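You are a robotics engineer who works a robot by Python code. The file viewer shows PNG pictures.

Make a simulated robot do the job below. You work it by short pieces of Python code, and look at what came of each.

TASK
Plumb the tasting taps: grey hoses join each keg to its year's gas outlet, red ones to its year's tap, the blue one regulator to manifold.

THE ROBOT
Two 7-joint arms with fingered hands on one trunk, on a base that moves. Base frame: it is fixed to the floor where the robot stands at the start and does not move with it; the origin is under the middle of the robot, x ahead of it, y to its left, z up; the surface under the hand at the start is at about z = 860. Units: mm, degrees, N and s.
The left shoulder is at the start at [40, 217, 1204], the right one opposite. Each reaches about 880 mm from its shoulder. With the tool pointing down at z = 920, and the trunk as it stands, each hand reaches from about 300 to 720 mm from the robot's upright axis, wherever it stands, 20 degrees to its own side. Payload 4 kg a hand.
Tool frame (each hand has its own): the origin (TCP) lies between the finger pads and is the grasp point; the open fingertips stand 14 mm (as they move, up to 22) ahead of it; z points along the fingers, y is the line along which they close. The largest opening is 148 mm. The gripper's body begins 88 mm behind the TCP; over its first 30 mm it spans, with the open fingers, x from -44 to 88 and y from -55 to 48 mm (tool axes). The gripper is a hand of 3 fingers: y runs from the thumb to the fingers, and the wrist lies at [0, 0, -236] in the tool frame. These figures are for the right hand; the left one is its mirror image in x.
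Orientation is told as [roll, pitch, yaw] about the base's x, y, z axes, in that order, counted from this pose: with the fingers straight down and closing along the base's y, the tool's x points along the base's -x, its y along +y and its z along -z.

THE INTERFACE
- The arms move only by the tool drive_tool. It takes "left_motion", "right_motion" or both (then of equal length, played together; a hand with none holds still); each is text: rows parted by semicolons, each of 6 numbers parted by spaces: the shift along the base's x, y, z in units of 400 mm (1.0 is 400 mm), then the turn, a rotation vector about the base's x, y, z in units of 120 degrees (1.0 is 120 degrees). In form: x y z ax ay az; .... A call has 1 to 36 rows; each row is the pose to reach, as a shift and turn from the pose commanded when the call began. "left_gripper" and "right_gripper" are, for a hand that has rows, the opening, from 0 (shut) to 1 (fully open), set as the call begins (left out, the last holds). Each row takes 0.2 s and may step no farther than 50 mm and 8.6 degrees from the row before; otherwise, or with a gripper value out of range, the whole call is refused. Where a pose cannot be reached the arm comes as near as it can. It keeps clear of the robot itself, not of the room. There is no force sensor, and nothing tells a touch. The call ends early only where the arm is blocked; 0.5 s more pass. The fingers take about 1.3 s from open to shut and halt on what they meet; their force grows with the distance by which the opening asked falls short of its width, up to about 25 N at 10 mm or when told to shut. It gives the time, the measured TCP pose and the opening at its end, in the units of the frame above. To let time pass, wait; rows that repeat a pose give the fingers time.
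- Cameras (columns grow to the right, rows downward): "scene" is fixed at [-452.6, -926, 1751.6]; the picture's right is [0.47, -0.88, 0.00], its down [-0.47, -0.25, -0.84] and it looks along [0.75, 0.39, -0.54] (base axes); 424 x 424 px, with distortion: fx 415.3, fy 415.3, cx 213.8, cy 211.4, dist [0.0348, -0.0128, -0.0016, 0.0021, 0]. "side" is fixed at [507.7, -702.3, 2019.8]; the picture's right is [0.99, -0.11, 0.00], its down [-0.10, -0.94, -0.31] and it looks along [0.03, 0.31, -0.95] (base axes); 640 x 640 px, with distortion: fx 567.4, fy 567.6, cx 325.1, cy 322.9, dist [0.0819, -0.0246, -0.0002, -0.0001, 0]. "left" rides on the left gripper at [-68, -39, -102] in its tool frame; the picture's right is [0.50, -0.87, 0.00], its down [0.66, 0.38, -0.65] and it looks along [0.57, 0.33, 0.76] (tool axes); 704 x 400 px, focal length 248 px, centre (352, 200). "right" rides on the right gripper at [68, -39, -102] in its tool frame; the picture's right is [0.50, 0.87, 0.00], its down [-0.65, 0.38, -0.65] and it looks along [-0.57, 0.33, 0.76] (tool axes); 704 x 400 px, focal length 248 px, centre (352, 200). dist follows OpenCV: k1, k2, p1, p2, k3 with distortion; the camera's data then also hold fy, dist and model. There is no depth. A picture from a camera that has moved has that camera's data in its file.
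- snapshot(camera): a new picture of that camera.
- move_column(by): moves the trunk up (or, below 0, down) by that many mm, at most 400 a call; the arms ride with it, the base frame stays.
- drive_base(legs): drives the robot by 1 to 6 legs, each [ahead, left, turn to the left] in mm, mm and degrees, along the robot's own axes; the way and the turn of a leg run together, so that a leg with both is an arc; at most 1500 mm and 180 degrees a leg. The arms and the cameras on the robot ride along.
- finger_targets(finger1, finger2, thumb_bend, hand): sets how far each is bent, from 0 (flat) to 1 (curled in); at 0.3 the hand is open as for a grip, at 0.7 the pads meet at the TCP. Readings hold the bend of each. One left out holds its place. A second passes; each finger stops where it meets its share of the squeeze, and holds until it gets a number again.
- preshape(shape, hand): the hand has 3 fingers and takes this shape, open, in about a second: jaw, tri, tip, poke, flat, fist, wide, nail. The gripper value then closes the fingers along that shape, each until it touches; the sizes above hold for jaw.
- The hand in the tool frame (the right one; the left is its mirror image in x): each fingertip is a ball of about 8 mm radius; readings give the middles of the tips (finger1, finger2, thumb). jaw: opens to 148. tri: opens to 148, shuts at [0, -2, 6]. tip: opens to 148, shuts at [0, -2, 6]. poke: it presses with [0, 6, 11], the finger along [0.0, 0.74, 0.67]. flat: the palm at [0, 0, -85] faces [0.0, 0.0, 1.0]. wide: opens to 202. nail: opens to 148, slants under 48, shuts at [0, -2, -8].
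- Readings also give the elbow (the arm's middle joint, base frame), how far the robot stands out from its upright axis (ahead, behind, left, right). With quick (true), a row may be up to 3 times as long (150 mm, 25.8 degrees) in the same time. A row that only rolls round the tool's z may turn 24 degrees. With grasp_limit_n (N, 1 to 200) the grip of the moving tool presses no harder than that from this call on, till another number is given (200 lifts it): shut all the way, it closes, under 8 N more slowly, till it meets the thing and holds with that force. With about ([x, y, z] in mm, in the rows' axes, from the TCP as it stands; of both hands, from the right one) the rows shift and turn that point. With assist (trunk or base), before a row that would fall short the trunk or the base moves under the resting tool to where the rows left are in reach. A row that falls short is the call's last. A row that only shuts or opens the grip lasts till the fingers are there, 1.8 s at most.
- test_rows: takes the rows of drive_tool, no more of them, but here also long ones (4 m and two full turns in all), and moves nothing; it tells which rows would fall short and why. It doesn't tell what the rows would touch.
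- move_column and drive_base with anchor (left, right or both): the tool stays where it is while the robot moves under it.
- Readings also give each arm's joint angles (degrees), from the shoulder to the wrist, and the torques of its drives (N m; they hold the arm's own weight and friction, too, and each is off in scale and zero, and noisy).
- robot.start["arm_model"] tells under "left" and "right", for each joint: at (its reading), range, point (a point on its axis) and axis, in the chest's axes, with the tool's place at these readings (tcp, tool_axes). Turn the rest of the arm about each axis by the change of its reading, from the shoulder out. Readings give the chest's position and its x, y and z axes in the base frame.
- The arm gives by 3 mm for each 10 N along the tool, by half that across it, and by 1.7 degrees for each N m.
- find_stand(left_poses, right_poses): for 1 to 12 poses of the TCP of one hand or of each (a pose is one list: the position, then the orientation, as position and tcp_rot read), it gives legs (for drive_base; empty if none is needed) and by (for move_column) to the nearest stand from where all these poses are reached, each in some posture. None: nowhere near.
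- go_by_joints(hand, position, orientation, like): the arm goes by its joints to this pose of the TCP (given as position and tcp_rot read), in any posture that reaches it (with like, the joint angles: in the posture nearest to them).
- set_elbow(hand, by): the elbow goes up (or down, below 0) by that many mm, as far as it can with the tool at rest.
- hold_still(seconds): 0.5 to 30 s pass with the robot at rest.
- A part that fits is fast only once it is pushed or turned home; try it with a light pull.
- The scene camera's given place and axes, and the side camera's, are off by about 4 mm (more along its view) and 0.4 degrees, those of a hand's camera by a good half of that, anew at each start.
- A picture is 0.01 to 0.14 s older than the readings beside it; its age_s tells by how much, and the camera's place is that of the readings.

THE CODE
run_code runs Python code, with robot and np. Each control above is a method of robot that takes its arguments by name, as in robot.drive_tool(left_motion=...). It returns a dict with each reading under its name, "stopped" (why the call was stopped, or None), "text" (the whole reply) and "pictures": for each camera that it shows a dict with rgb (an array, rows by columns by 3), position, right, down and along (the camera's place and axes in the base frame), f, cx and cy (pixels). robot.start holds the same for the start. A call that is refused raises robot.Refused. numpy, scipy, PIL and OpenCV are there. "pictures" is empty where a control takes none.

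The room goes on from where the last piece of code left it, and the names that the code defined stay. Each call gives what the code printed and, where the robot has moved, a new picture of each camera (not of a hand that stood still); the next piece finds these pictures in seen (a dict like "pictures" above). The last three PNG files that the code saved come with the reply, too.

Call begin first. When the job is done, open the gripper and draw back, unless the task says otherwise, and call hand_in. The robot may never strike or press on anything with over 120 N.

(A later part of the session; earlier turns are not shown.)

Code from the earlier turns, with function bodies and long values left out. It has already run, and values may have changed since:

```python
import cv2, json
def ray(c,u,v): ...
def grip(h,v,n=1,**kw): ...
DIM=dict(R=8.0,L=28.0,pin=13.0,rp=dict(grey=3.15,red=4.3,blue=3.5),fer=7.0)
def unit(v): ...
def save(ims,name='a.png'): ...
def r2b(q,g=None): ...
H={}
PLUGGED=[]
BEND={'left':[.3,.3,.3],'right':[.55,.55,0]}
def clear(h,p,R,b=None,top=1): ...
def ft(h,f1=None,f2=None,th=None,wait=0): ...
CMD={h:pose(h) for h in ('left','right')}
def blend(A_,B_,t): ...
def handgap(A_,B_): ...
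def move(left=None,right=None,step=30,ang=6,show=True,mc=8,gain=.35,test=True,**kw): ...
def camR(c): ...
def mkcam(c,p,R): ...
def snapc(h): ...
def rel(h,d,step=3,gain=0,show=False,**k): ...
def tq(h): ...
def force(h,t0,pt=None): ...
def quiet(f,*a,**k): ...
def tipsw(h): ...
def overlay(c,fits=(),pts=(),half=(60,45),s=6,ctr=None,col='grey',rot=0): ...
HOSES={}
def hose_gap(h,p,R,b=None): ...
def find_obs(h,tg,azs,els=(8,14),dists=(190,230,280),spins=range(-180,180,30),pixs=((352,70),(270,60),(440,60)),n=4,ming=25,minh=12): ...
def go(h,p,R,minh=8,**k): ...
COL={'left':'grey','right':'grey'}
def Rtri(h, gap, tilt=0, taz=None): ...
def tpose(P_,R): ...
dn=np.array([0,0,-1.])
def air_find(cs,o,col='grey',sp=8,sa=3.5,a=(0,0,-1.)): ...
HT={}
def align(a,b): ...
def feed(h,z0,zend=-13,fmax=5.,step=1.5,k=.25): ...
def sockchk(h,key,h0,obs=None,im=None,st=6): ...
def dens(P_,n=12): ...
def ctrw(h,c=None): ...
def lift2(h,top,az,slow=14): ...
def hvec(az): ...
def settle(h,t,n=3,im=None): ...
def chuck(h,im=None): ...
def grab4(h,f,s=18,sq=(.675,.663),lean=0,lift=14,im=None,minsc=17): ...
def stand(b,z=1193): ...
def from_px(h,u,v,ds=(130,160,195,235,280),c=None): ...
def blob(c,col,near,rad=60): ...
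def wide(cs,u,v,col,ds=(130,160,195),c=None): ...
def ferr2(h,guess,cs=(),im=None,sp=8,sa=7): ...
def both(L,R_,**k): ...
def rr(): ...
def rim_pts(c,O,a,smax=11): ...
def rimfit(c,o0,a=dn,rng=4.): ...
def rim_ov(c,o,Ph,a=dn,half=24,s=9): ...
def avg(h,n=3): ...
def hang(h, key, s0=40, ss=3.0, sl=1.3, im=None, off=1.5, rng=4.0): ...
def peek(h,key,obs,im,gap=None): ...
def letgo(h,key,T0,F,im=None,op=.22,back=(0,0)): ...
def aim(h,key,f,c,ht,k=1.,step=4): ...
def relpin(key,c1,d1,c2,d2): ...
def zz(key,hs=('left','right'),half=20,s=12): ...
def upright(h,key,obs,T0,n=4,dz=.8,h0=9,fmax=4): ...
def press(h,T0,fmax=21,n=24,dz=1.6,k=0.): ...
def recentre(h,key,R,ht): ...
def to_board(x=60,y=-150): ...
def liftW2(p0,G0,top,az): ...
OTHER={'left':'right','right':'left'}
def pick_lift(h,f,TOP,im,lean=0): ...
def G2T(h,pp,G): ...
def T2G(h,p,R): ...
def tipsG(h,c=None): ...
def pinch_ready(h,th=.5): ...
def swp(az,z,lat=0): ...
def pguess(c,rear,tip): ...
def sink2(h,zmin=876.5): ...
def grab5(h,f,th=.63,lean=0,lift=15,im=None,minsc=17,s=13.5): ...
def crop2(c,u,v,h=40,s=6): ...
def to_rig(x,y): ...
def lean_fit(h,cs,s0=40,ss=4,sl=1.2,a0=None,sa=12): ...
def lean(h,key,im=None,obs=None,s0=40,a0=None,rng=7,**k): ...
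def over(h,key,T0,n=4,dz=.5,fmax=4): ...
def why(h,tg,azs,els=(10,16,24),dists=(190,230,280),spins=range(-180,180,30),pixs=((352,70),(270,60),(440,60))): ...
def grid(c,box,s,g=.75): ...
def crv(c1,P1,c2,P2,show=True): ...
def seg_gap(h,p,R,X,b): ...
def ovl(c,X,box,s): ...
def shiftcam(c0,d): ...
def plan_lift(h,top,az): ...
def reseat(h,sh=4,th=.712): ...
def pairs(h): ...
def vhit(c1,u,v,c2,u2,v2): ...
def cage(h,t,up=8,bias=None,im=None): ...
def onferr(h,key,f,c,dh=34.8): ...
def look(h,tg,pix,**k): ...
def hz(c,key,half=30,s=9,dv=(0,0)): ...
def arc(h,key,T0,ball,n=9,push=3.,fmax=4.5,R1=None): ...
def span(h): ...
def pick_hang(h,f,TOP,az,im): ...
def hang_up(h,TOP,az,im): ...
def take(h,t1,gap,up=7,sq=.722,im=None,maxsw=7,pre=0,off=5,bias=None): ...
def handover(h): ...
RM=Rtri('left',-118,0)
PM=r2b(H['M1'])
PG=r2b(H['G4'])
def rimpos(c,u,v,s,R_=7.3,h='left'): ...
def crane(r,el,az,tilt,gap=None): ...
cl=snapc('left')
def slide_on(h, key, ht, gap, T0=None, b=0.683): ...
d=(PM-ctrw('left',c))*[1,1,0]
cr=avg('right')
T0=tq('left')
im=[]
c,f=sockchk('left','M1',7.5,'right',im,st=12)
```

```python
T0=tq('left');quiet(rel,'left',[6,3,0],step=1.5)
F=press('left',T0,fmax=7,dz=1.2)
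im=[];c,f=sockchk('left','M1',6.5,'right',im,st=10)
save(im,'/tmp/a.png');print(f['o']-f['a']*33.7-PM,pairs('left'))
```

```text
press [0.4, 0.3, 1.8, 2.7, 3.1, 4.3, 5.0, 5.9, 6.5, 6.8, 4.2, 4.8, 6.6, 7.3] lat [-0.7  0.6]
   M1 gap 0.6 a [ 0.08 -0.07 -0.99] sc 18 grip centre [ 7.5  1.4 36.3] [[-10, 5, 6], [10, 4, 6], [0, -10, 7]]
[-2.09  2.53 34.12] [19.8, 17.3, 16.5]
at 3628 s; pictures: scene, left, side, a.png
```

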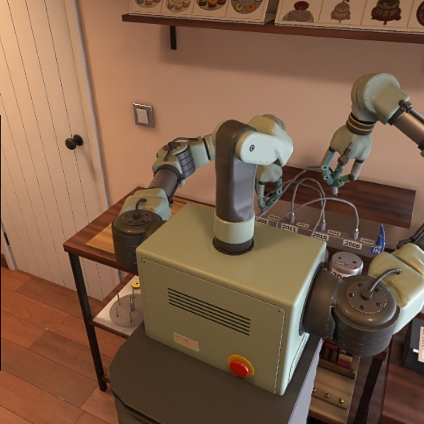

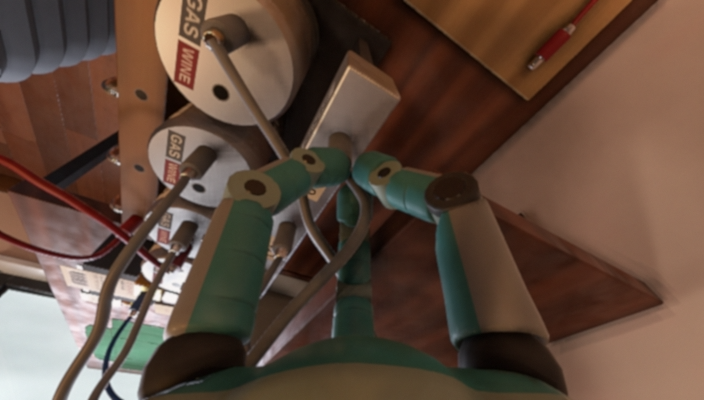

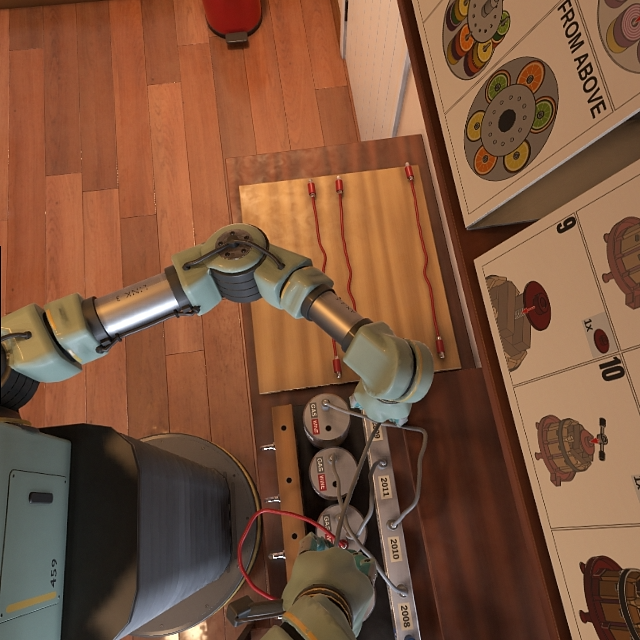

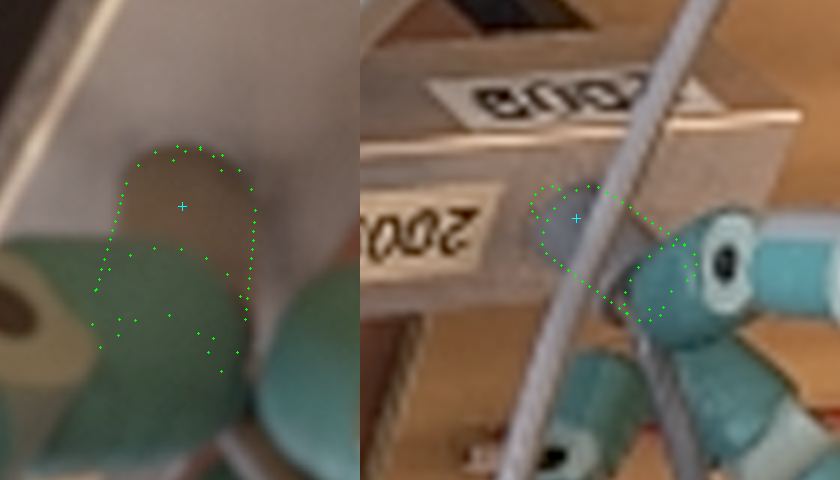

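```python
F=press('left',T0,fmax=20,dz=1.5)
im=[];c,f=sockchk('left','M1',0.5,'right',im,st=6)
c,f=letgo('left','M1',T0,F,im,op=.2,back=(-2,0))
save(im,'/tmp/a.png')
```

```text
press [8.4, 9.9, 12.1, 13.6, 16.1, 16.2, 20.3] lat [-6.3  2.3]
   M1 gap -1.2 a [ 0.   -0.05 -1.  ] sc 18 grip centre [ 9.8  2.3 33.6] [[-5, 1, 5], [12, 0, 5], [0, -11, 8]]
  pull [7.9, 7.0, 6.1, 4.7, 3.2, 1.9, 1.2, -0.1, -1.1, -2.0, -3.9]
   M1 gap 0.6 x [ 0.56  0.26  0.63 -1.18 -1.82] sc 24.0 holes 3 [-3.81  2.24 -0.63]
at 3648 s; pictures: scene, left, side, a.png
```

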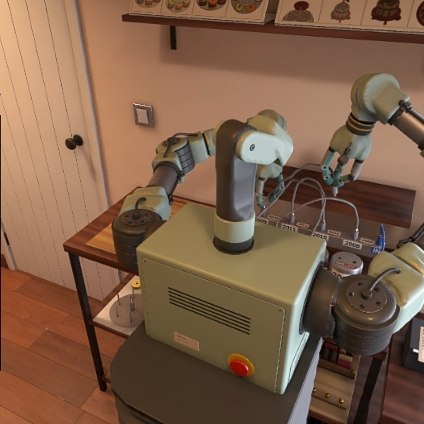

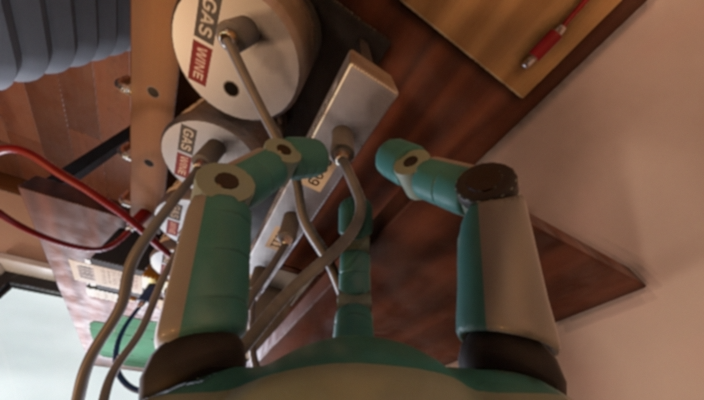

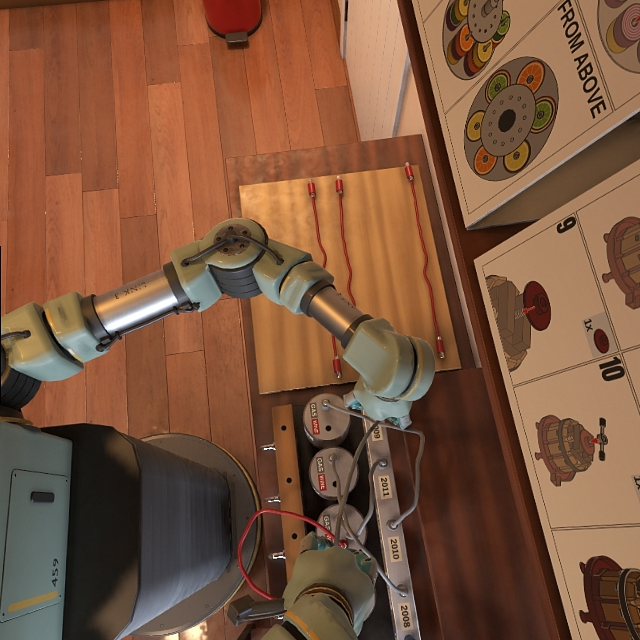

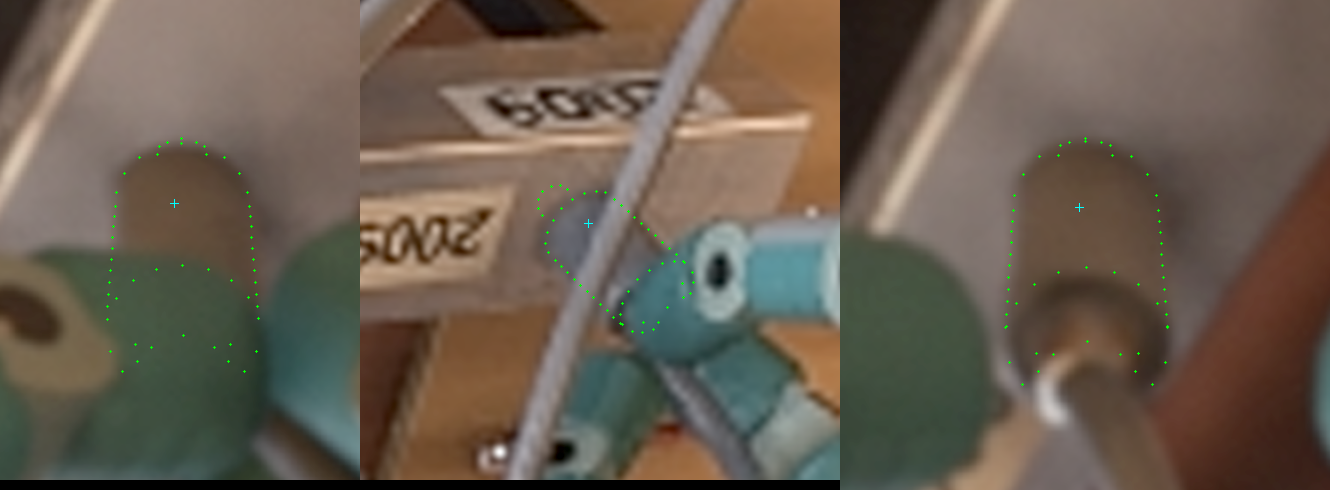

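```python
PLUGGED.append('M1') if isinstance(PLUGGED,list) else PLUGGED.add('M1');print(PLUGGED)
quiet(rel,'left',[-3,0,22],step=4);grip('left',.38);BEND['left']=[.7-.385*.38]*3
print(clear('left',*CMD['left']))
move(left=tpose(ctrw('left')+[10,35,25],RM),step=5,show=False)
im=[cv2.resize(snapc('left')['rgb'][50:400,150:550],None,fx=1.7,fy=1.7)]
move(left=tpose(ctrw('left')+[0,45,30],RM),step=6,show=False)
im.append(cv2.resize(snapc('left')['rgb'][50:400,150:550],None,fx=1.7,fy=1.7));save(im,'/tmp/a.png');print(pairs('right'))
```

```text
['M3', 'G3', 'M2', 'M5', 'REG', 'M4', 'G2', 'G1', 'T4', 'W3', 'M1']
(13.8, 'shelf', 'f2_2')
[17.5, 15.3, 17.3]
at 3655 s; pictures: scene, left, side, a.png
```

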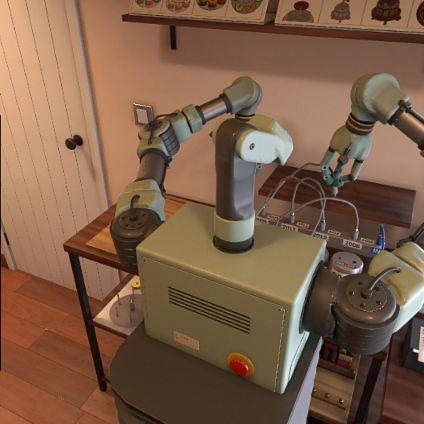

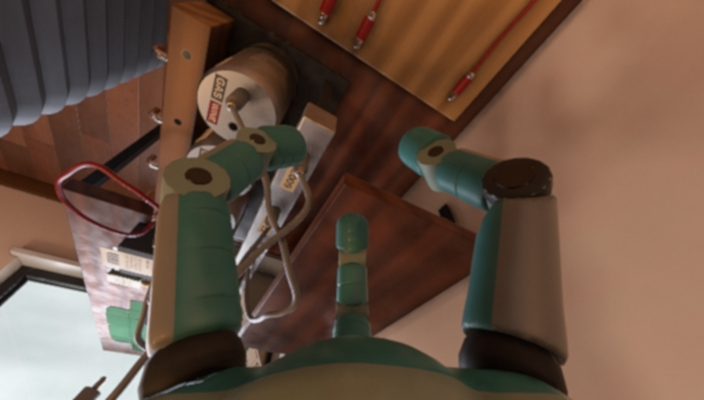

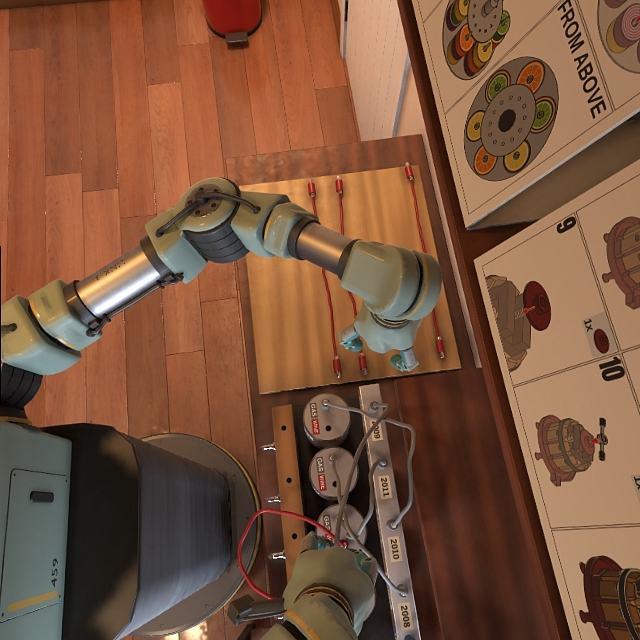

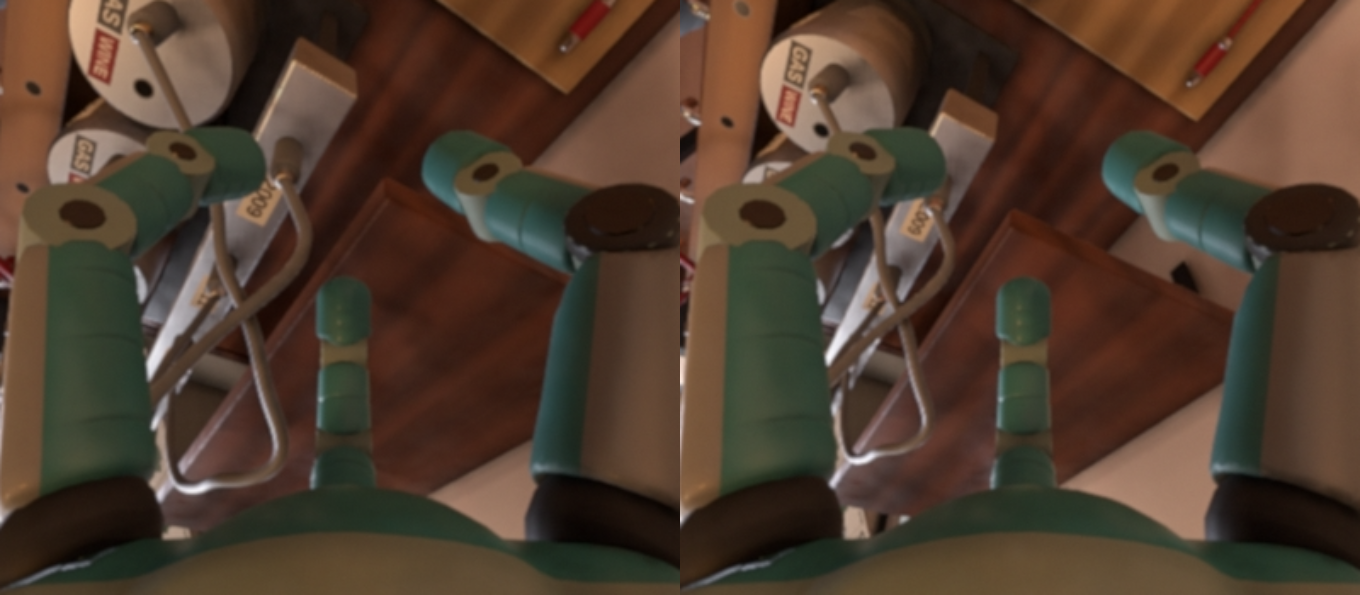

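```python
RG=Rtri('right',85,14,205)
w1=tpose(PG+[-35,30,170],Rtri('right',75,15,215));w2=tpose(PG+[-18,0,95],RG);w3=tpose(PG+[0,0,55],Rtri('right',90,8,205))
for w in (w1,w2,w3): print(clear('right',*w),hose_gap('right',*w))
move(left=tpose([520,-420,1230],Rtri('left',-95,10)),step=12,show=False)
move(right=w1,step=7,show=False);print(pairs('right'))
move(right=w2,step=5,show=False);print(pairs('right'))
res=find_obs('left',PG+[0,0,25],azs=(-30,-45,-60,-20),els=(10,18,26))
```

```text
(131.3, 'plugW3', 'f1_2') 35.416631641667514
(66.5, 'plugW3', 'f1_2') 22.29895096019861
(37.3, 'plugW3', 'f1_2') 15.3699639227301
[17.7, 15.3, 16.4]
[17.7, 15.3, 16.4]
(-60, 18, 230, 120, (352, 70)) [ 524.49 -701.29 1092.81] [ 61.  41. -63. 117.  91. -47.  11.] hose 12
(-60, 18, 230, 150, (440, 60)) [ 475.28 -735.78 1132.39] [ 58.  35. -54. 122.  98. -57. -27.] hose 22
(-45, 10, 230, 150, (352, 70)) [ 480.43 -718.05 1098.35] [ 51.  33. -60. 140.  49. -74.  33.] hose 18
(-60, 10, 230, -180, (352, 70)) [ 482.28 -722.46 1105.27] [ 53.  34. -57. 135.  62. -68. -12.] hose 17
at 3664 s; pictures: scene, right, left, side
```

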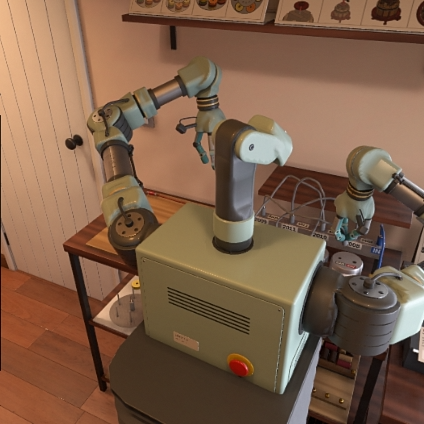

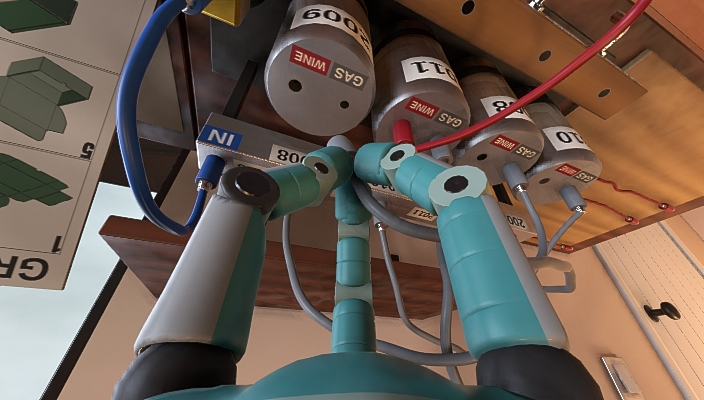

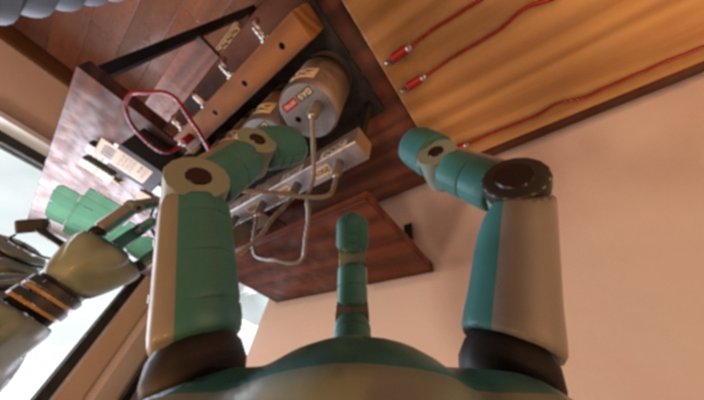

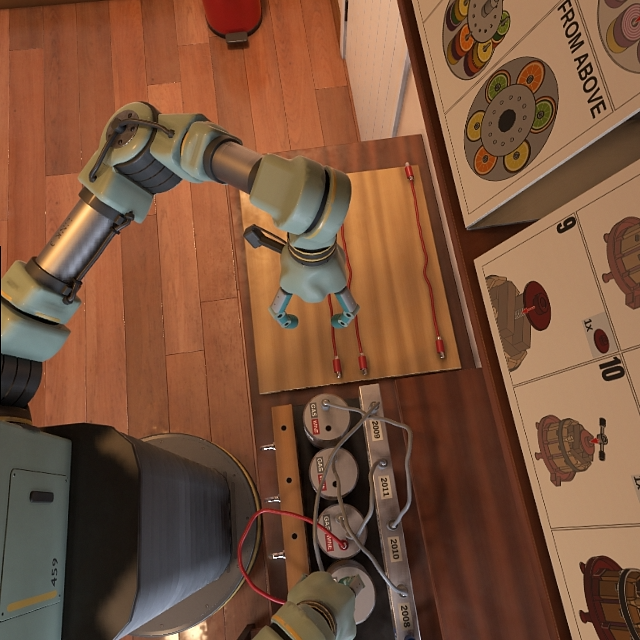

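```python
HOSES['D']=dens(np.array([(604,-540,1067),(612,-540,1110),(560,-565,1120),(505,-620,1125),(490,-690,1130),(495,-760,1135),(513,-800,1115)],float))
res=find_obs('left',PG+[0,0,25],azs=(-15,-30,-45,-55),els=(10,18,26),dists=(230,270,310),minh=20)
```

```text
(-15, 10, 230, -150, (440, 60)) [ 408.18 -840.54 1074.8 ] [  97.  -15. -108.  131.   86. -138.   79.] hose 28
(-15, 18, 270, -150, (440, 60)) [ 378.09 -832.48 1102.14] [ 107.  -16. -101.  134.   95. -126.   76.] hose 54
(-15, 26, 270, -180, (270, 60)) [ 429.64 -736.96 1147.92] [ 125.   -8. -105.  132.  109. -113.  122.] hose 39
(-55, 18, 270, -180, (440, 60)) [ 418.83 -723.99 1129.97] [ 62.  35. -56. 140.  85. -76. -18.] hose 23
at 3664 s; pictures: none, as the robot has not moved
```

```python
x=res[3];p,R=x[6],x[7]
go('left',[400,-520,1210],blend(CMD['left'],(p,R),.6)[1],step=14)
go('left',p+[-25,40,30],R,step=12);go('left',p,R,step=8)
cl=avg('left');cr=avg('right')
save([hz(cl,'G4',half=60,s=5,dv=(0,20)),hz(cr,'G4',half=45,s=6,dv=(0,20))],'/tmp/a.png')
```

```text
Traceback (most recent call last):
  File "code497", line 3, in <module>
    go('left',p+[-25,40,30],R,step=12);go('left',p,R,step=8)
    ~~^^^^^^^^^^^^^^^^^^^^^^^^^^^^^^^^
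  File "code68", line 6, in go
    k.setdefault('show',False);k.setdefault('ang',7);return move(**{h:(p,R)},**k)
                                                            ~~~~^^^^^^^^^^^^^^^^^
  File "code16", line 79, in move
    if 'short' in t and 'no row' not in t.lower() and 'none' not in t.lower(): raise RuntimeError(t[:900])
                                                                               ^^^^^^^^^^^^^^^^^^^^^^^^^^^
RuntimeError: left hand would fall short: row 11, 12, 13, 14, 15 (row 11: joint 4 at its end (1 is at the shoulder); short by 12.0 mm and 2.0 degrees; the last pose is in reach with the trunk moved by -50.0 mm; with assist the robot looks for a place from which the rows are in reach)
left fingertips at the last pose, as now bent (base frame): [[364.0, -688.0, 1140.0], [399.0, -707.0, 1188.0], [424.0, -671.0, 1144.0]]
at 3667 s; pictures: scene, left, side
```

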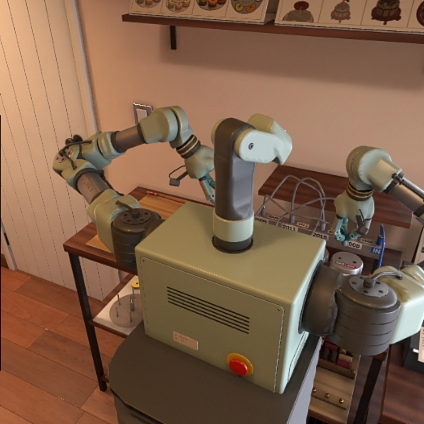

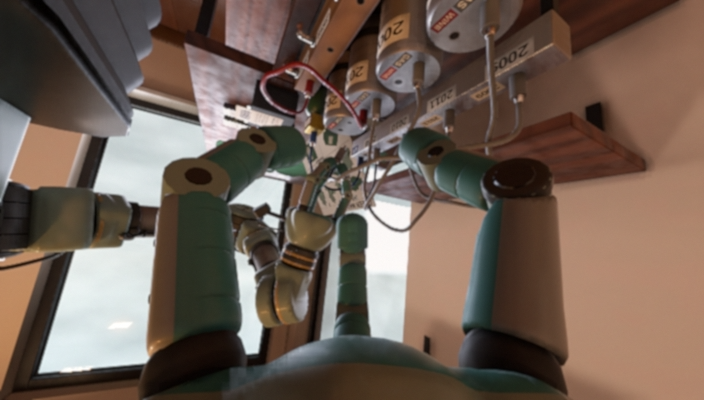

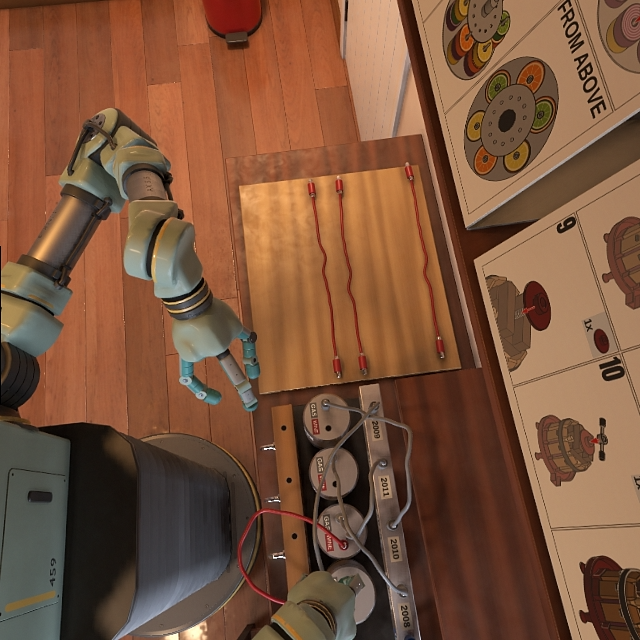

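```python
R=blend(CMD['left'],(p,R),.85)[1]
go('left',p+[5,15,0],R,step=12)
cl=avg('left');cr=avg('right')
save([hz(cl,'G4',half=50,s=6,dv=(0,20)),hz(cr,'G4',half=45,s=6,dv=(0,20))],'/tmp/a.png')
```

```text
no holes
  hole px [421.2  51.8]
  hole px [344.7 104.7]
at 3672 s; pictures: scene, left, side, a.png
```

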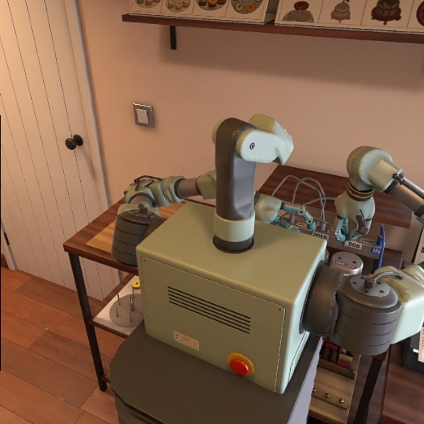

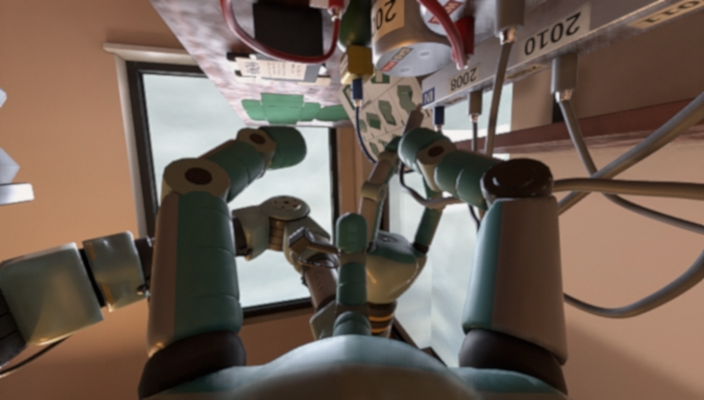

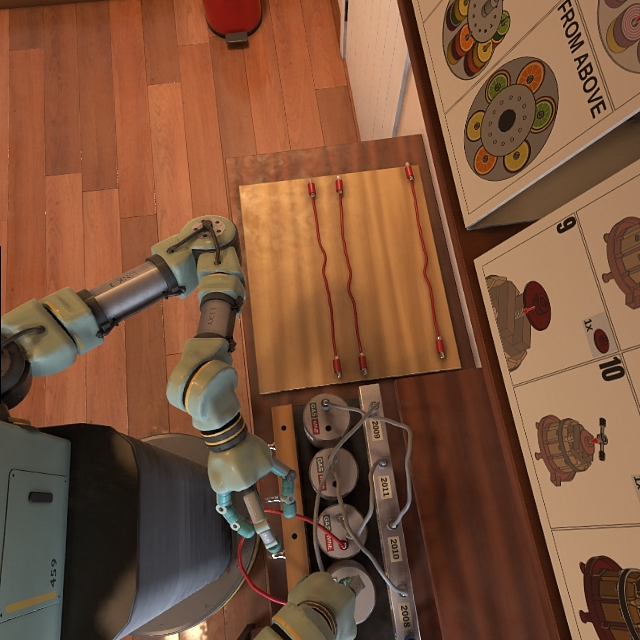

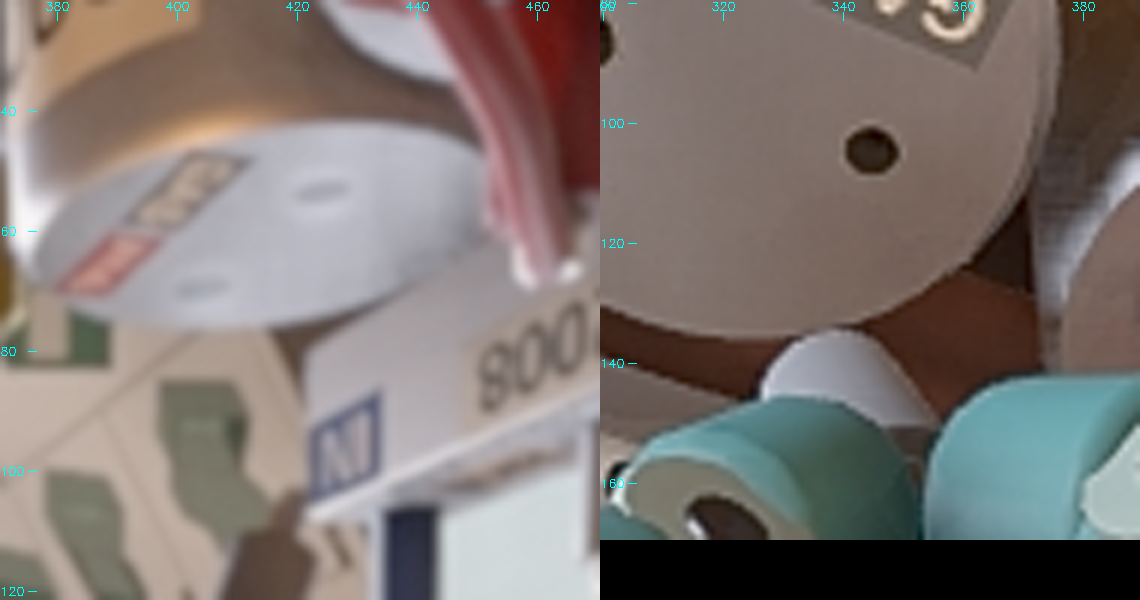

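```python
def fixcam(c,key,uv):
    # turn the camera a little so that the hole falls on uv
    Ph=r2b(H[key]);o,d=ray(c,*uv);Q=align(d,unit(Ph-o));return mkcam(c,c['position'],Q@camR(c))
ft('left',.45,.55,.42)
cl=fixcam(avg('left'),'G4',(424,53.3));cr=avg('right')
m=ctrw('right',cr);a0=unit([.1,-.3,-1]);f=air_find([cl,cr],m+a0*40,'grey',sp=5,sa=9,a=a0)
ball=f['o']+f['a']*9.85;print(f['a'],ball-PG,ball-m,f['sc'],(f['o']-m)@f['a'])
save([overlay(cl,[f],pts=[PG],half=(50,50),s=6),overlay(cr,[f],pts=[PG],half=(40,40),s=7)],'/tmp/a.png')
```

```text
no holes
[ 0.48 -0.16 -0.86] [ 0.77 -7.72 46.98] [ 20.35  -5.96 -47.04] 19.28139666378617 41.462475337437475
at 3673 s; pictures: scene, left, side, a.png
```

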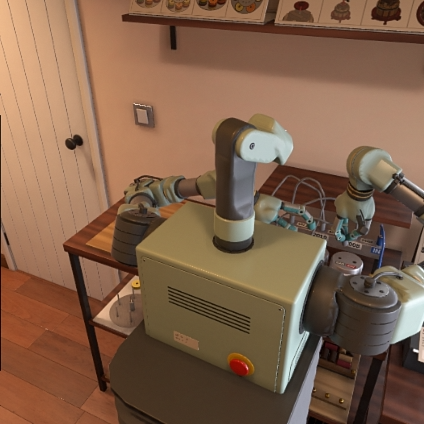

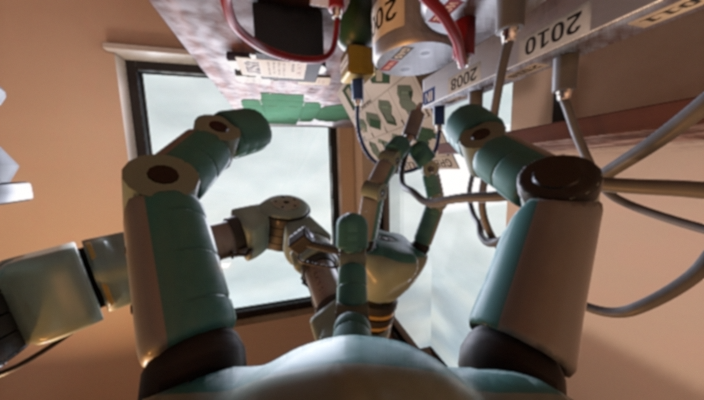

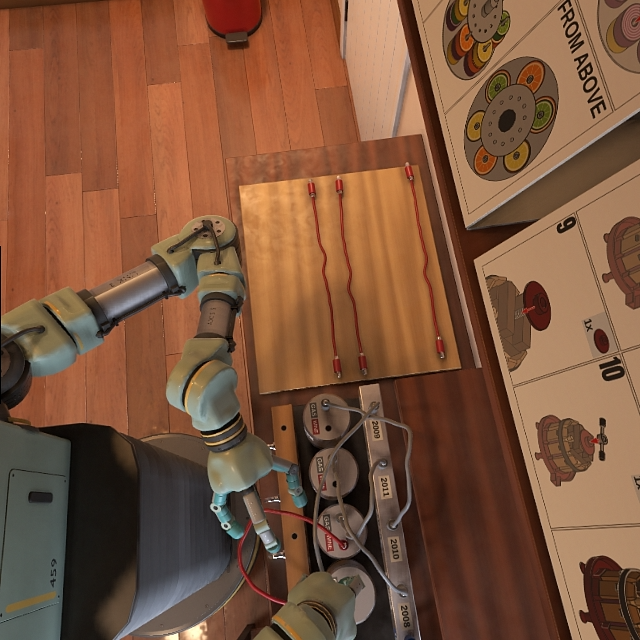

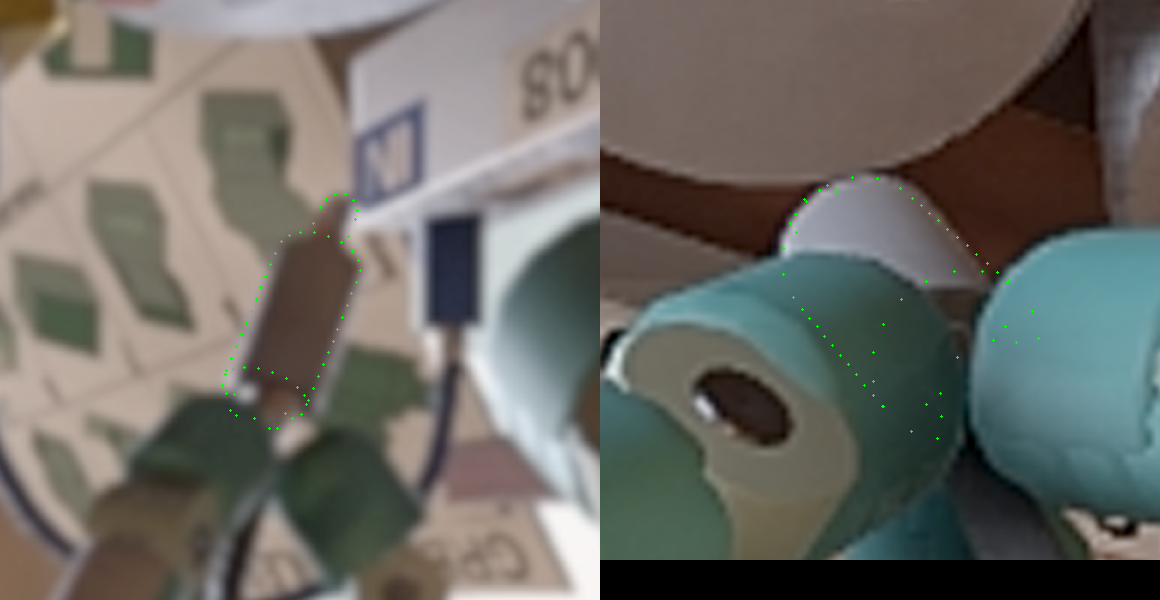

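```python
HD=HOSES.pop('D')
bt=cr['tR'].T@(ball-m);at=cr['tR'].T@f['a'];off=ctrw('right',cr)-ctrw('right');print(off)
RG=Rtri('right',92,8,275);print(RG@at)
w=tpose(PG+[0,0,22]-RG@bt-off,RG);print(clear('right',*w),hose_gap('right',*w),handgap(CMD['left'],w))
move(right=w,step=4,ang=2,show=False);print(pairs('right'))
def fit2(h,key,uv,s0=41,a0=None,sa=5,sp=3):
    o=OTHER[h];Ph=r2b(H[key]);co=avg(o);co=fixcam(co,key,uv) if uv is not None else co;c=avg(h);m=ctrw(h,c);a0=HT[h]['aw'] if a0 is None else a0
    f=air_find([co,c],m+a0*s0,COL[h],sp=sp,sa=sa,a=a0);rp=DIM['rp'][COL[h]];ball=f['o']+f['a']*(13-rp);HT[h]['aw']=f['a'];HT[h]['ot']=c['tR'].T@(f['o']-c['tp'])
    print('  a',f['a'].round(2),'ball',(ball-Ph).round(1),'ball-ctr',(ball-m).round(1),'sc %.0f'%f['sc'])
    im=[overlay(co,[f],pts=[Ph],half=(36,30),s=8,col=COL[h]),overlay(c,[f],pts=[Ph],half=(36,30),s=8,col=COL[h])];return co,c,f,ball-Ph,im
cl,cr,f,b,im=fit2('right','G4',(424,53.3),a0=unit(RG@bt));save(im,'/tmp/a.png')
```

```text
[-1.46 -2.43  0.08]
[ 0.3  -0.09 -0.95]
(43.7, 'plugW3', 'f2_2') 8.660509691954406 60.38064027646972
[17.7, 15.3, 16.4]
no holes
  a [ 0.28 -0.01 -0.96] ball [ 0.9  1.7 21.8] ball-ctr [ 10.6  -1.6 -49.3] sc 20
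at 3675 s; pictures: scene, right, side, a.png
```

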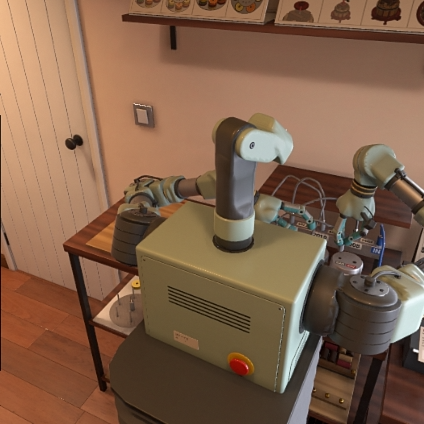

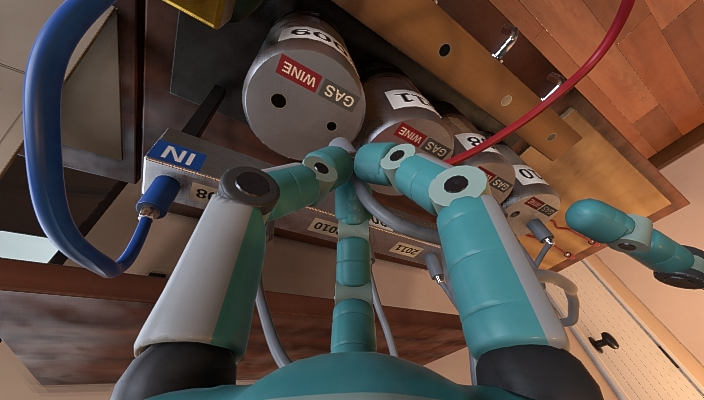

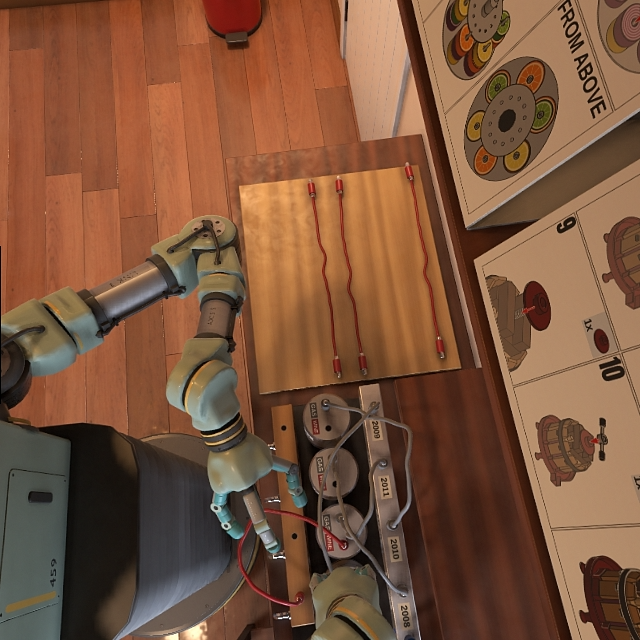

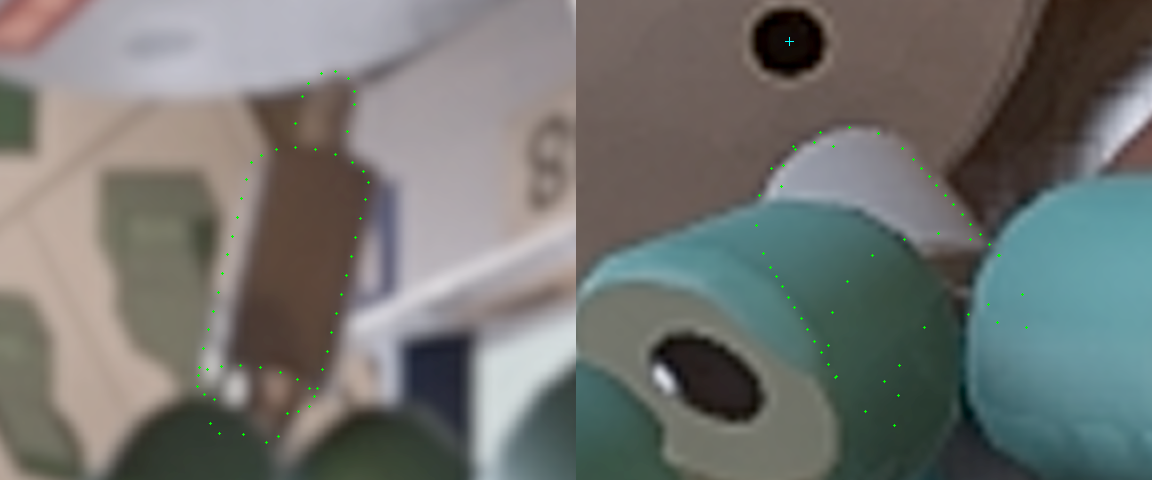

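```python
quiet(rel,'right',[-b[0],-b[1],7-b[2]],step=3)
cl,cr,f,b,im=fit2('right','G4',(424,53.3),sa=3,sp=2);im.append(hz(cl,'G4',half=18,s=12,dv=(0,6)));save(im,'/tmp/a.png')
```

```text
no holes
  a [ 0.31 -0.01 -0.95] ball [0.8 0.7 6.7] ball-ctr [ 12.4  -1.2 -49.6] sc 20
  hole px [424.   53.3]
at 3676 s; pictures: scene, right, side, a.png
```

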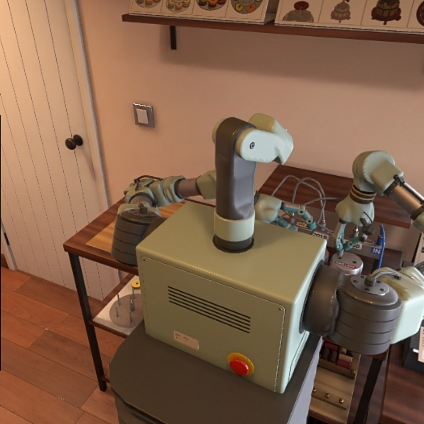

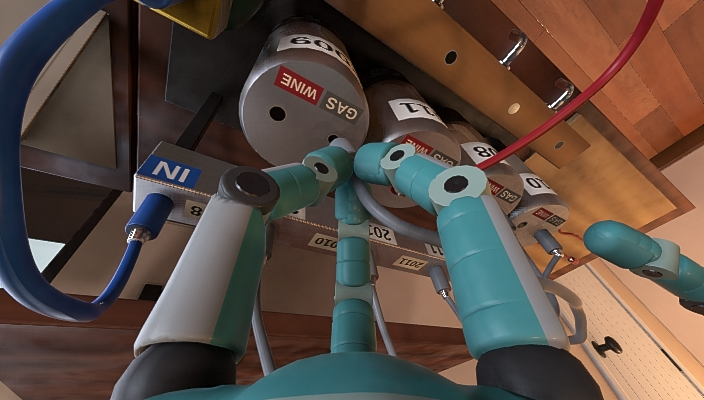

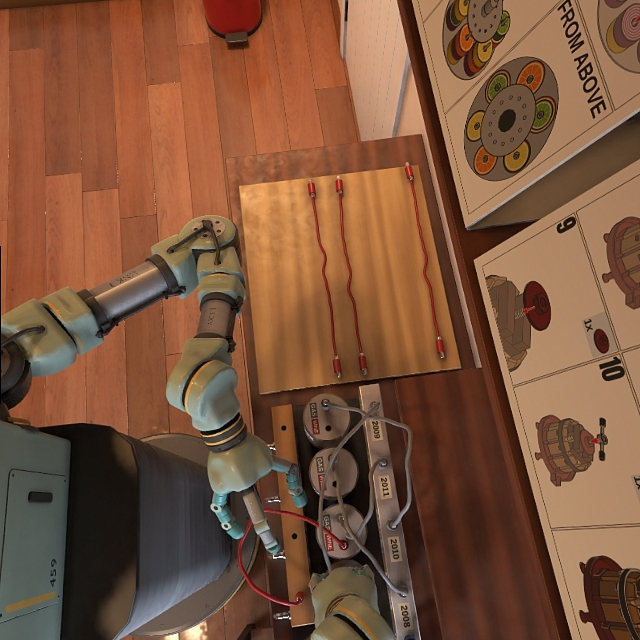

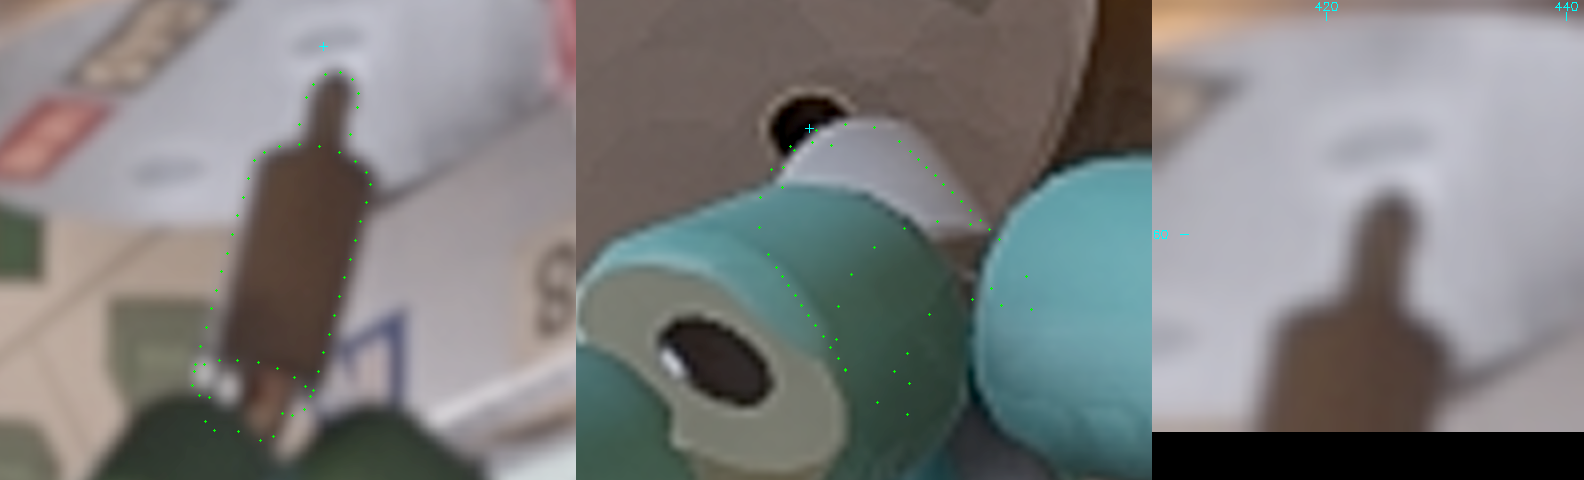

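```python
quiet(rel,'right',[-.5,-.5,0])
z,F,T0=feed('right',3.5,zend=-5.5,fmax=3,k=0)
cl,cr,f,b,im=fit2('right','G4',(424.6,52.5),sa=3,sp=2);im.append(hz(cl,'G4',half=18,s=12,dv=(0,6)));save(im,'/tmp/a.png')
```

```text
[(2.0, [-0.2, -0.3, 0.5]), (0.5, [-0.6, -0.4, 1.1]), (-1.0, [-0.2, 0.1, 0.7]), (-2.5, [-0.6, -0.9, 1.4]), (-4.0, [-0.3, 0.0, 0.8]), (-5.5, [-0.8, -0.3, 2.9])]
  a [ 0.31 -0.06 -0.95] ball [ 0.4 -1.3  0.6] ball-ctr [ 12.2  -2.9 -48.3] sc 21
  hole px [424.6  52.5]
at 3680 s; pictures: scene, right, side, a.png
```

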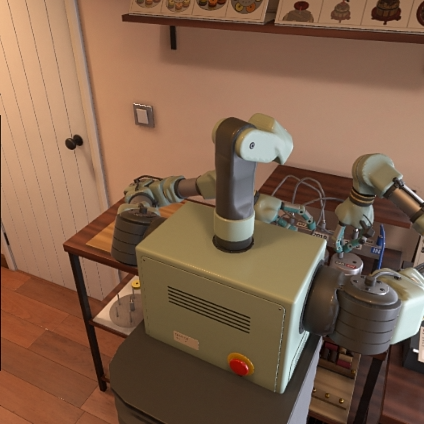

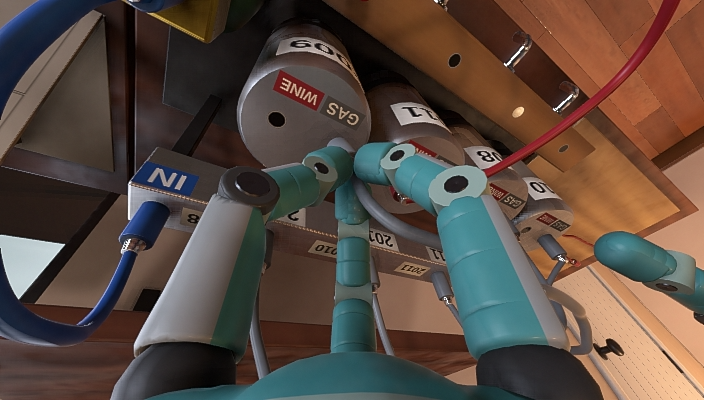

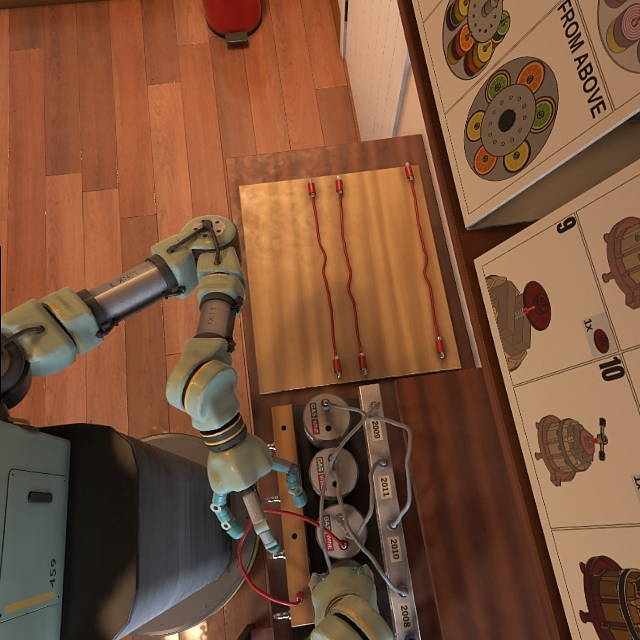

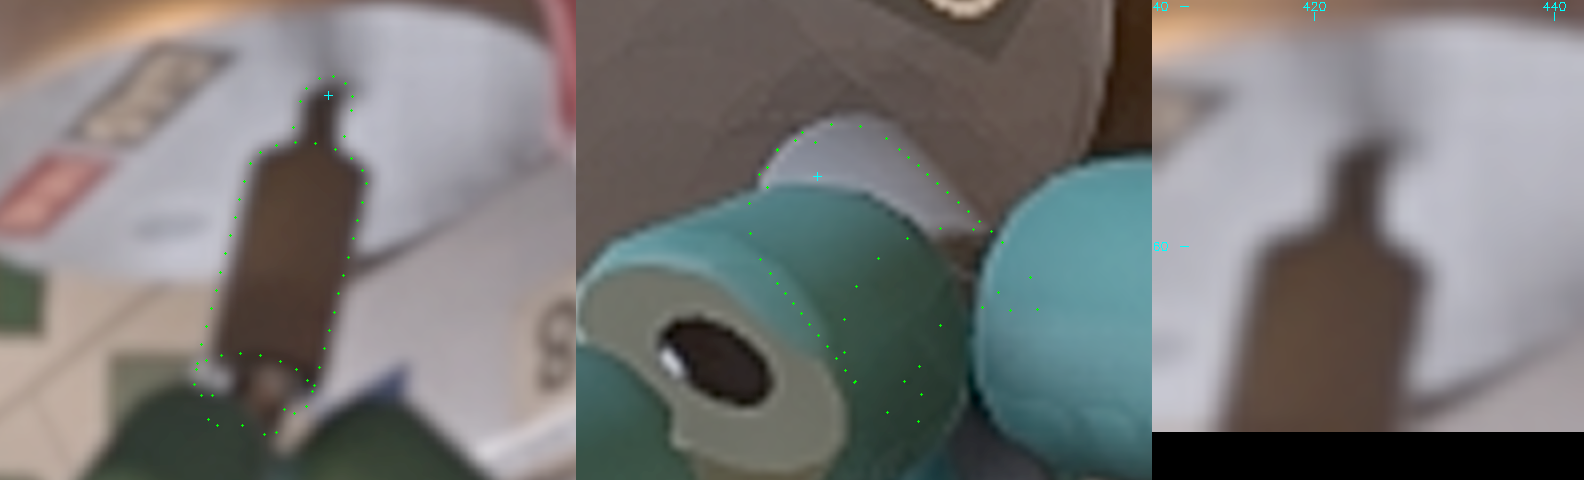

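```python
arc('right','G4',T0,[0,0,0.],n=7,push=3)
quiet(rel,'right',[2,0,-.5])
cl,cr,f,b,im=fit2('right','G4',(424.6,52.5),a0=dn,sa=5,sp=2);im.append(hz(cl,'G4',half=18,s=12,dv=(0,6)));save(im,'/tmp/a.png');print(force('right',T0),pairs('right'))
```

```text
arc L 50.3 tilt 14 3
   [(3.7, 0.5), (2.1, 0.9), (3.8, 0.5), (2.3, 0.8), (3.4, 0.4), (2.4, 0.4), (2.9, 0.6)]
  a [-0.13  0.19 -0.97] ball [ 0.4  1.7 -2.1] ball-ctr [ -2.    1.9 -50. ] sc 21
  hole px [424.6  52.5]
[-0.22 -0.09  3.21] [17.7, 15.8, 17.2]
at 3684 s; pictures: scene, right, side, a.png
```

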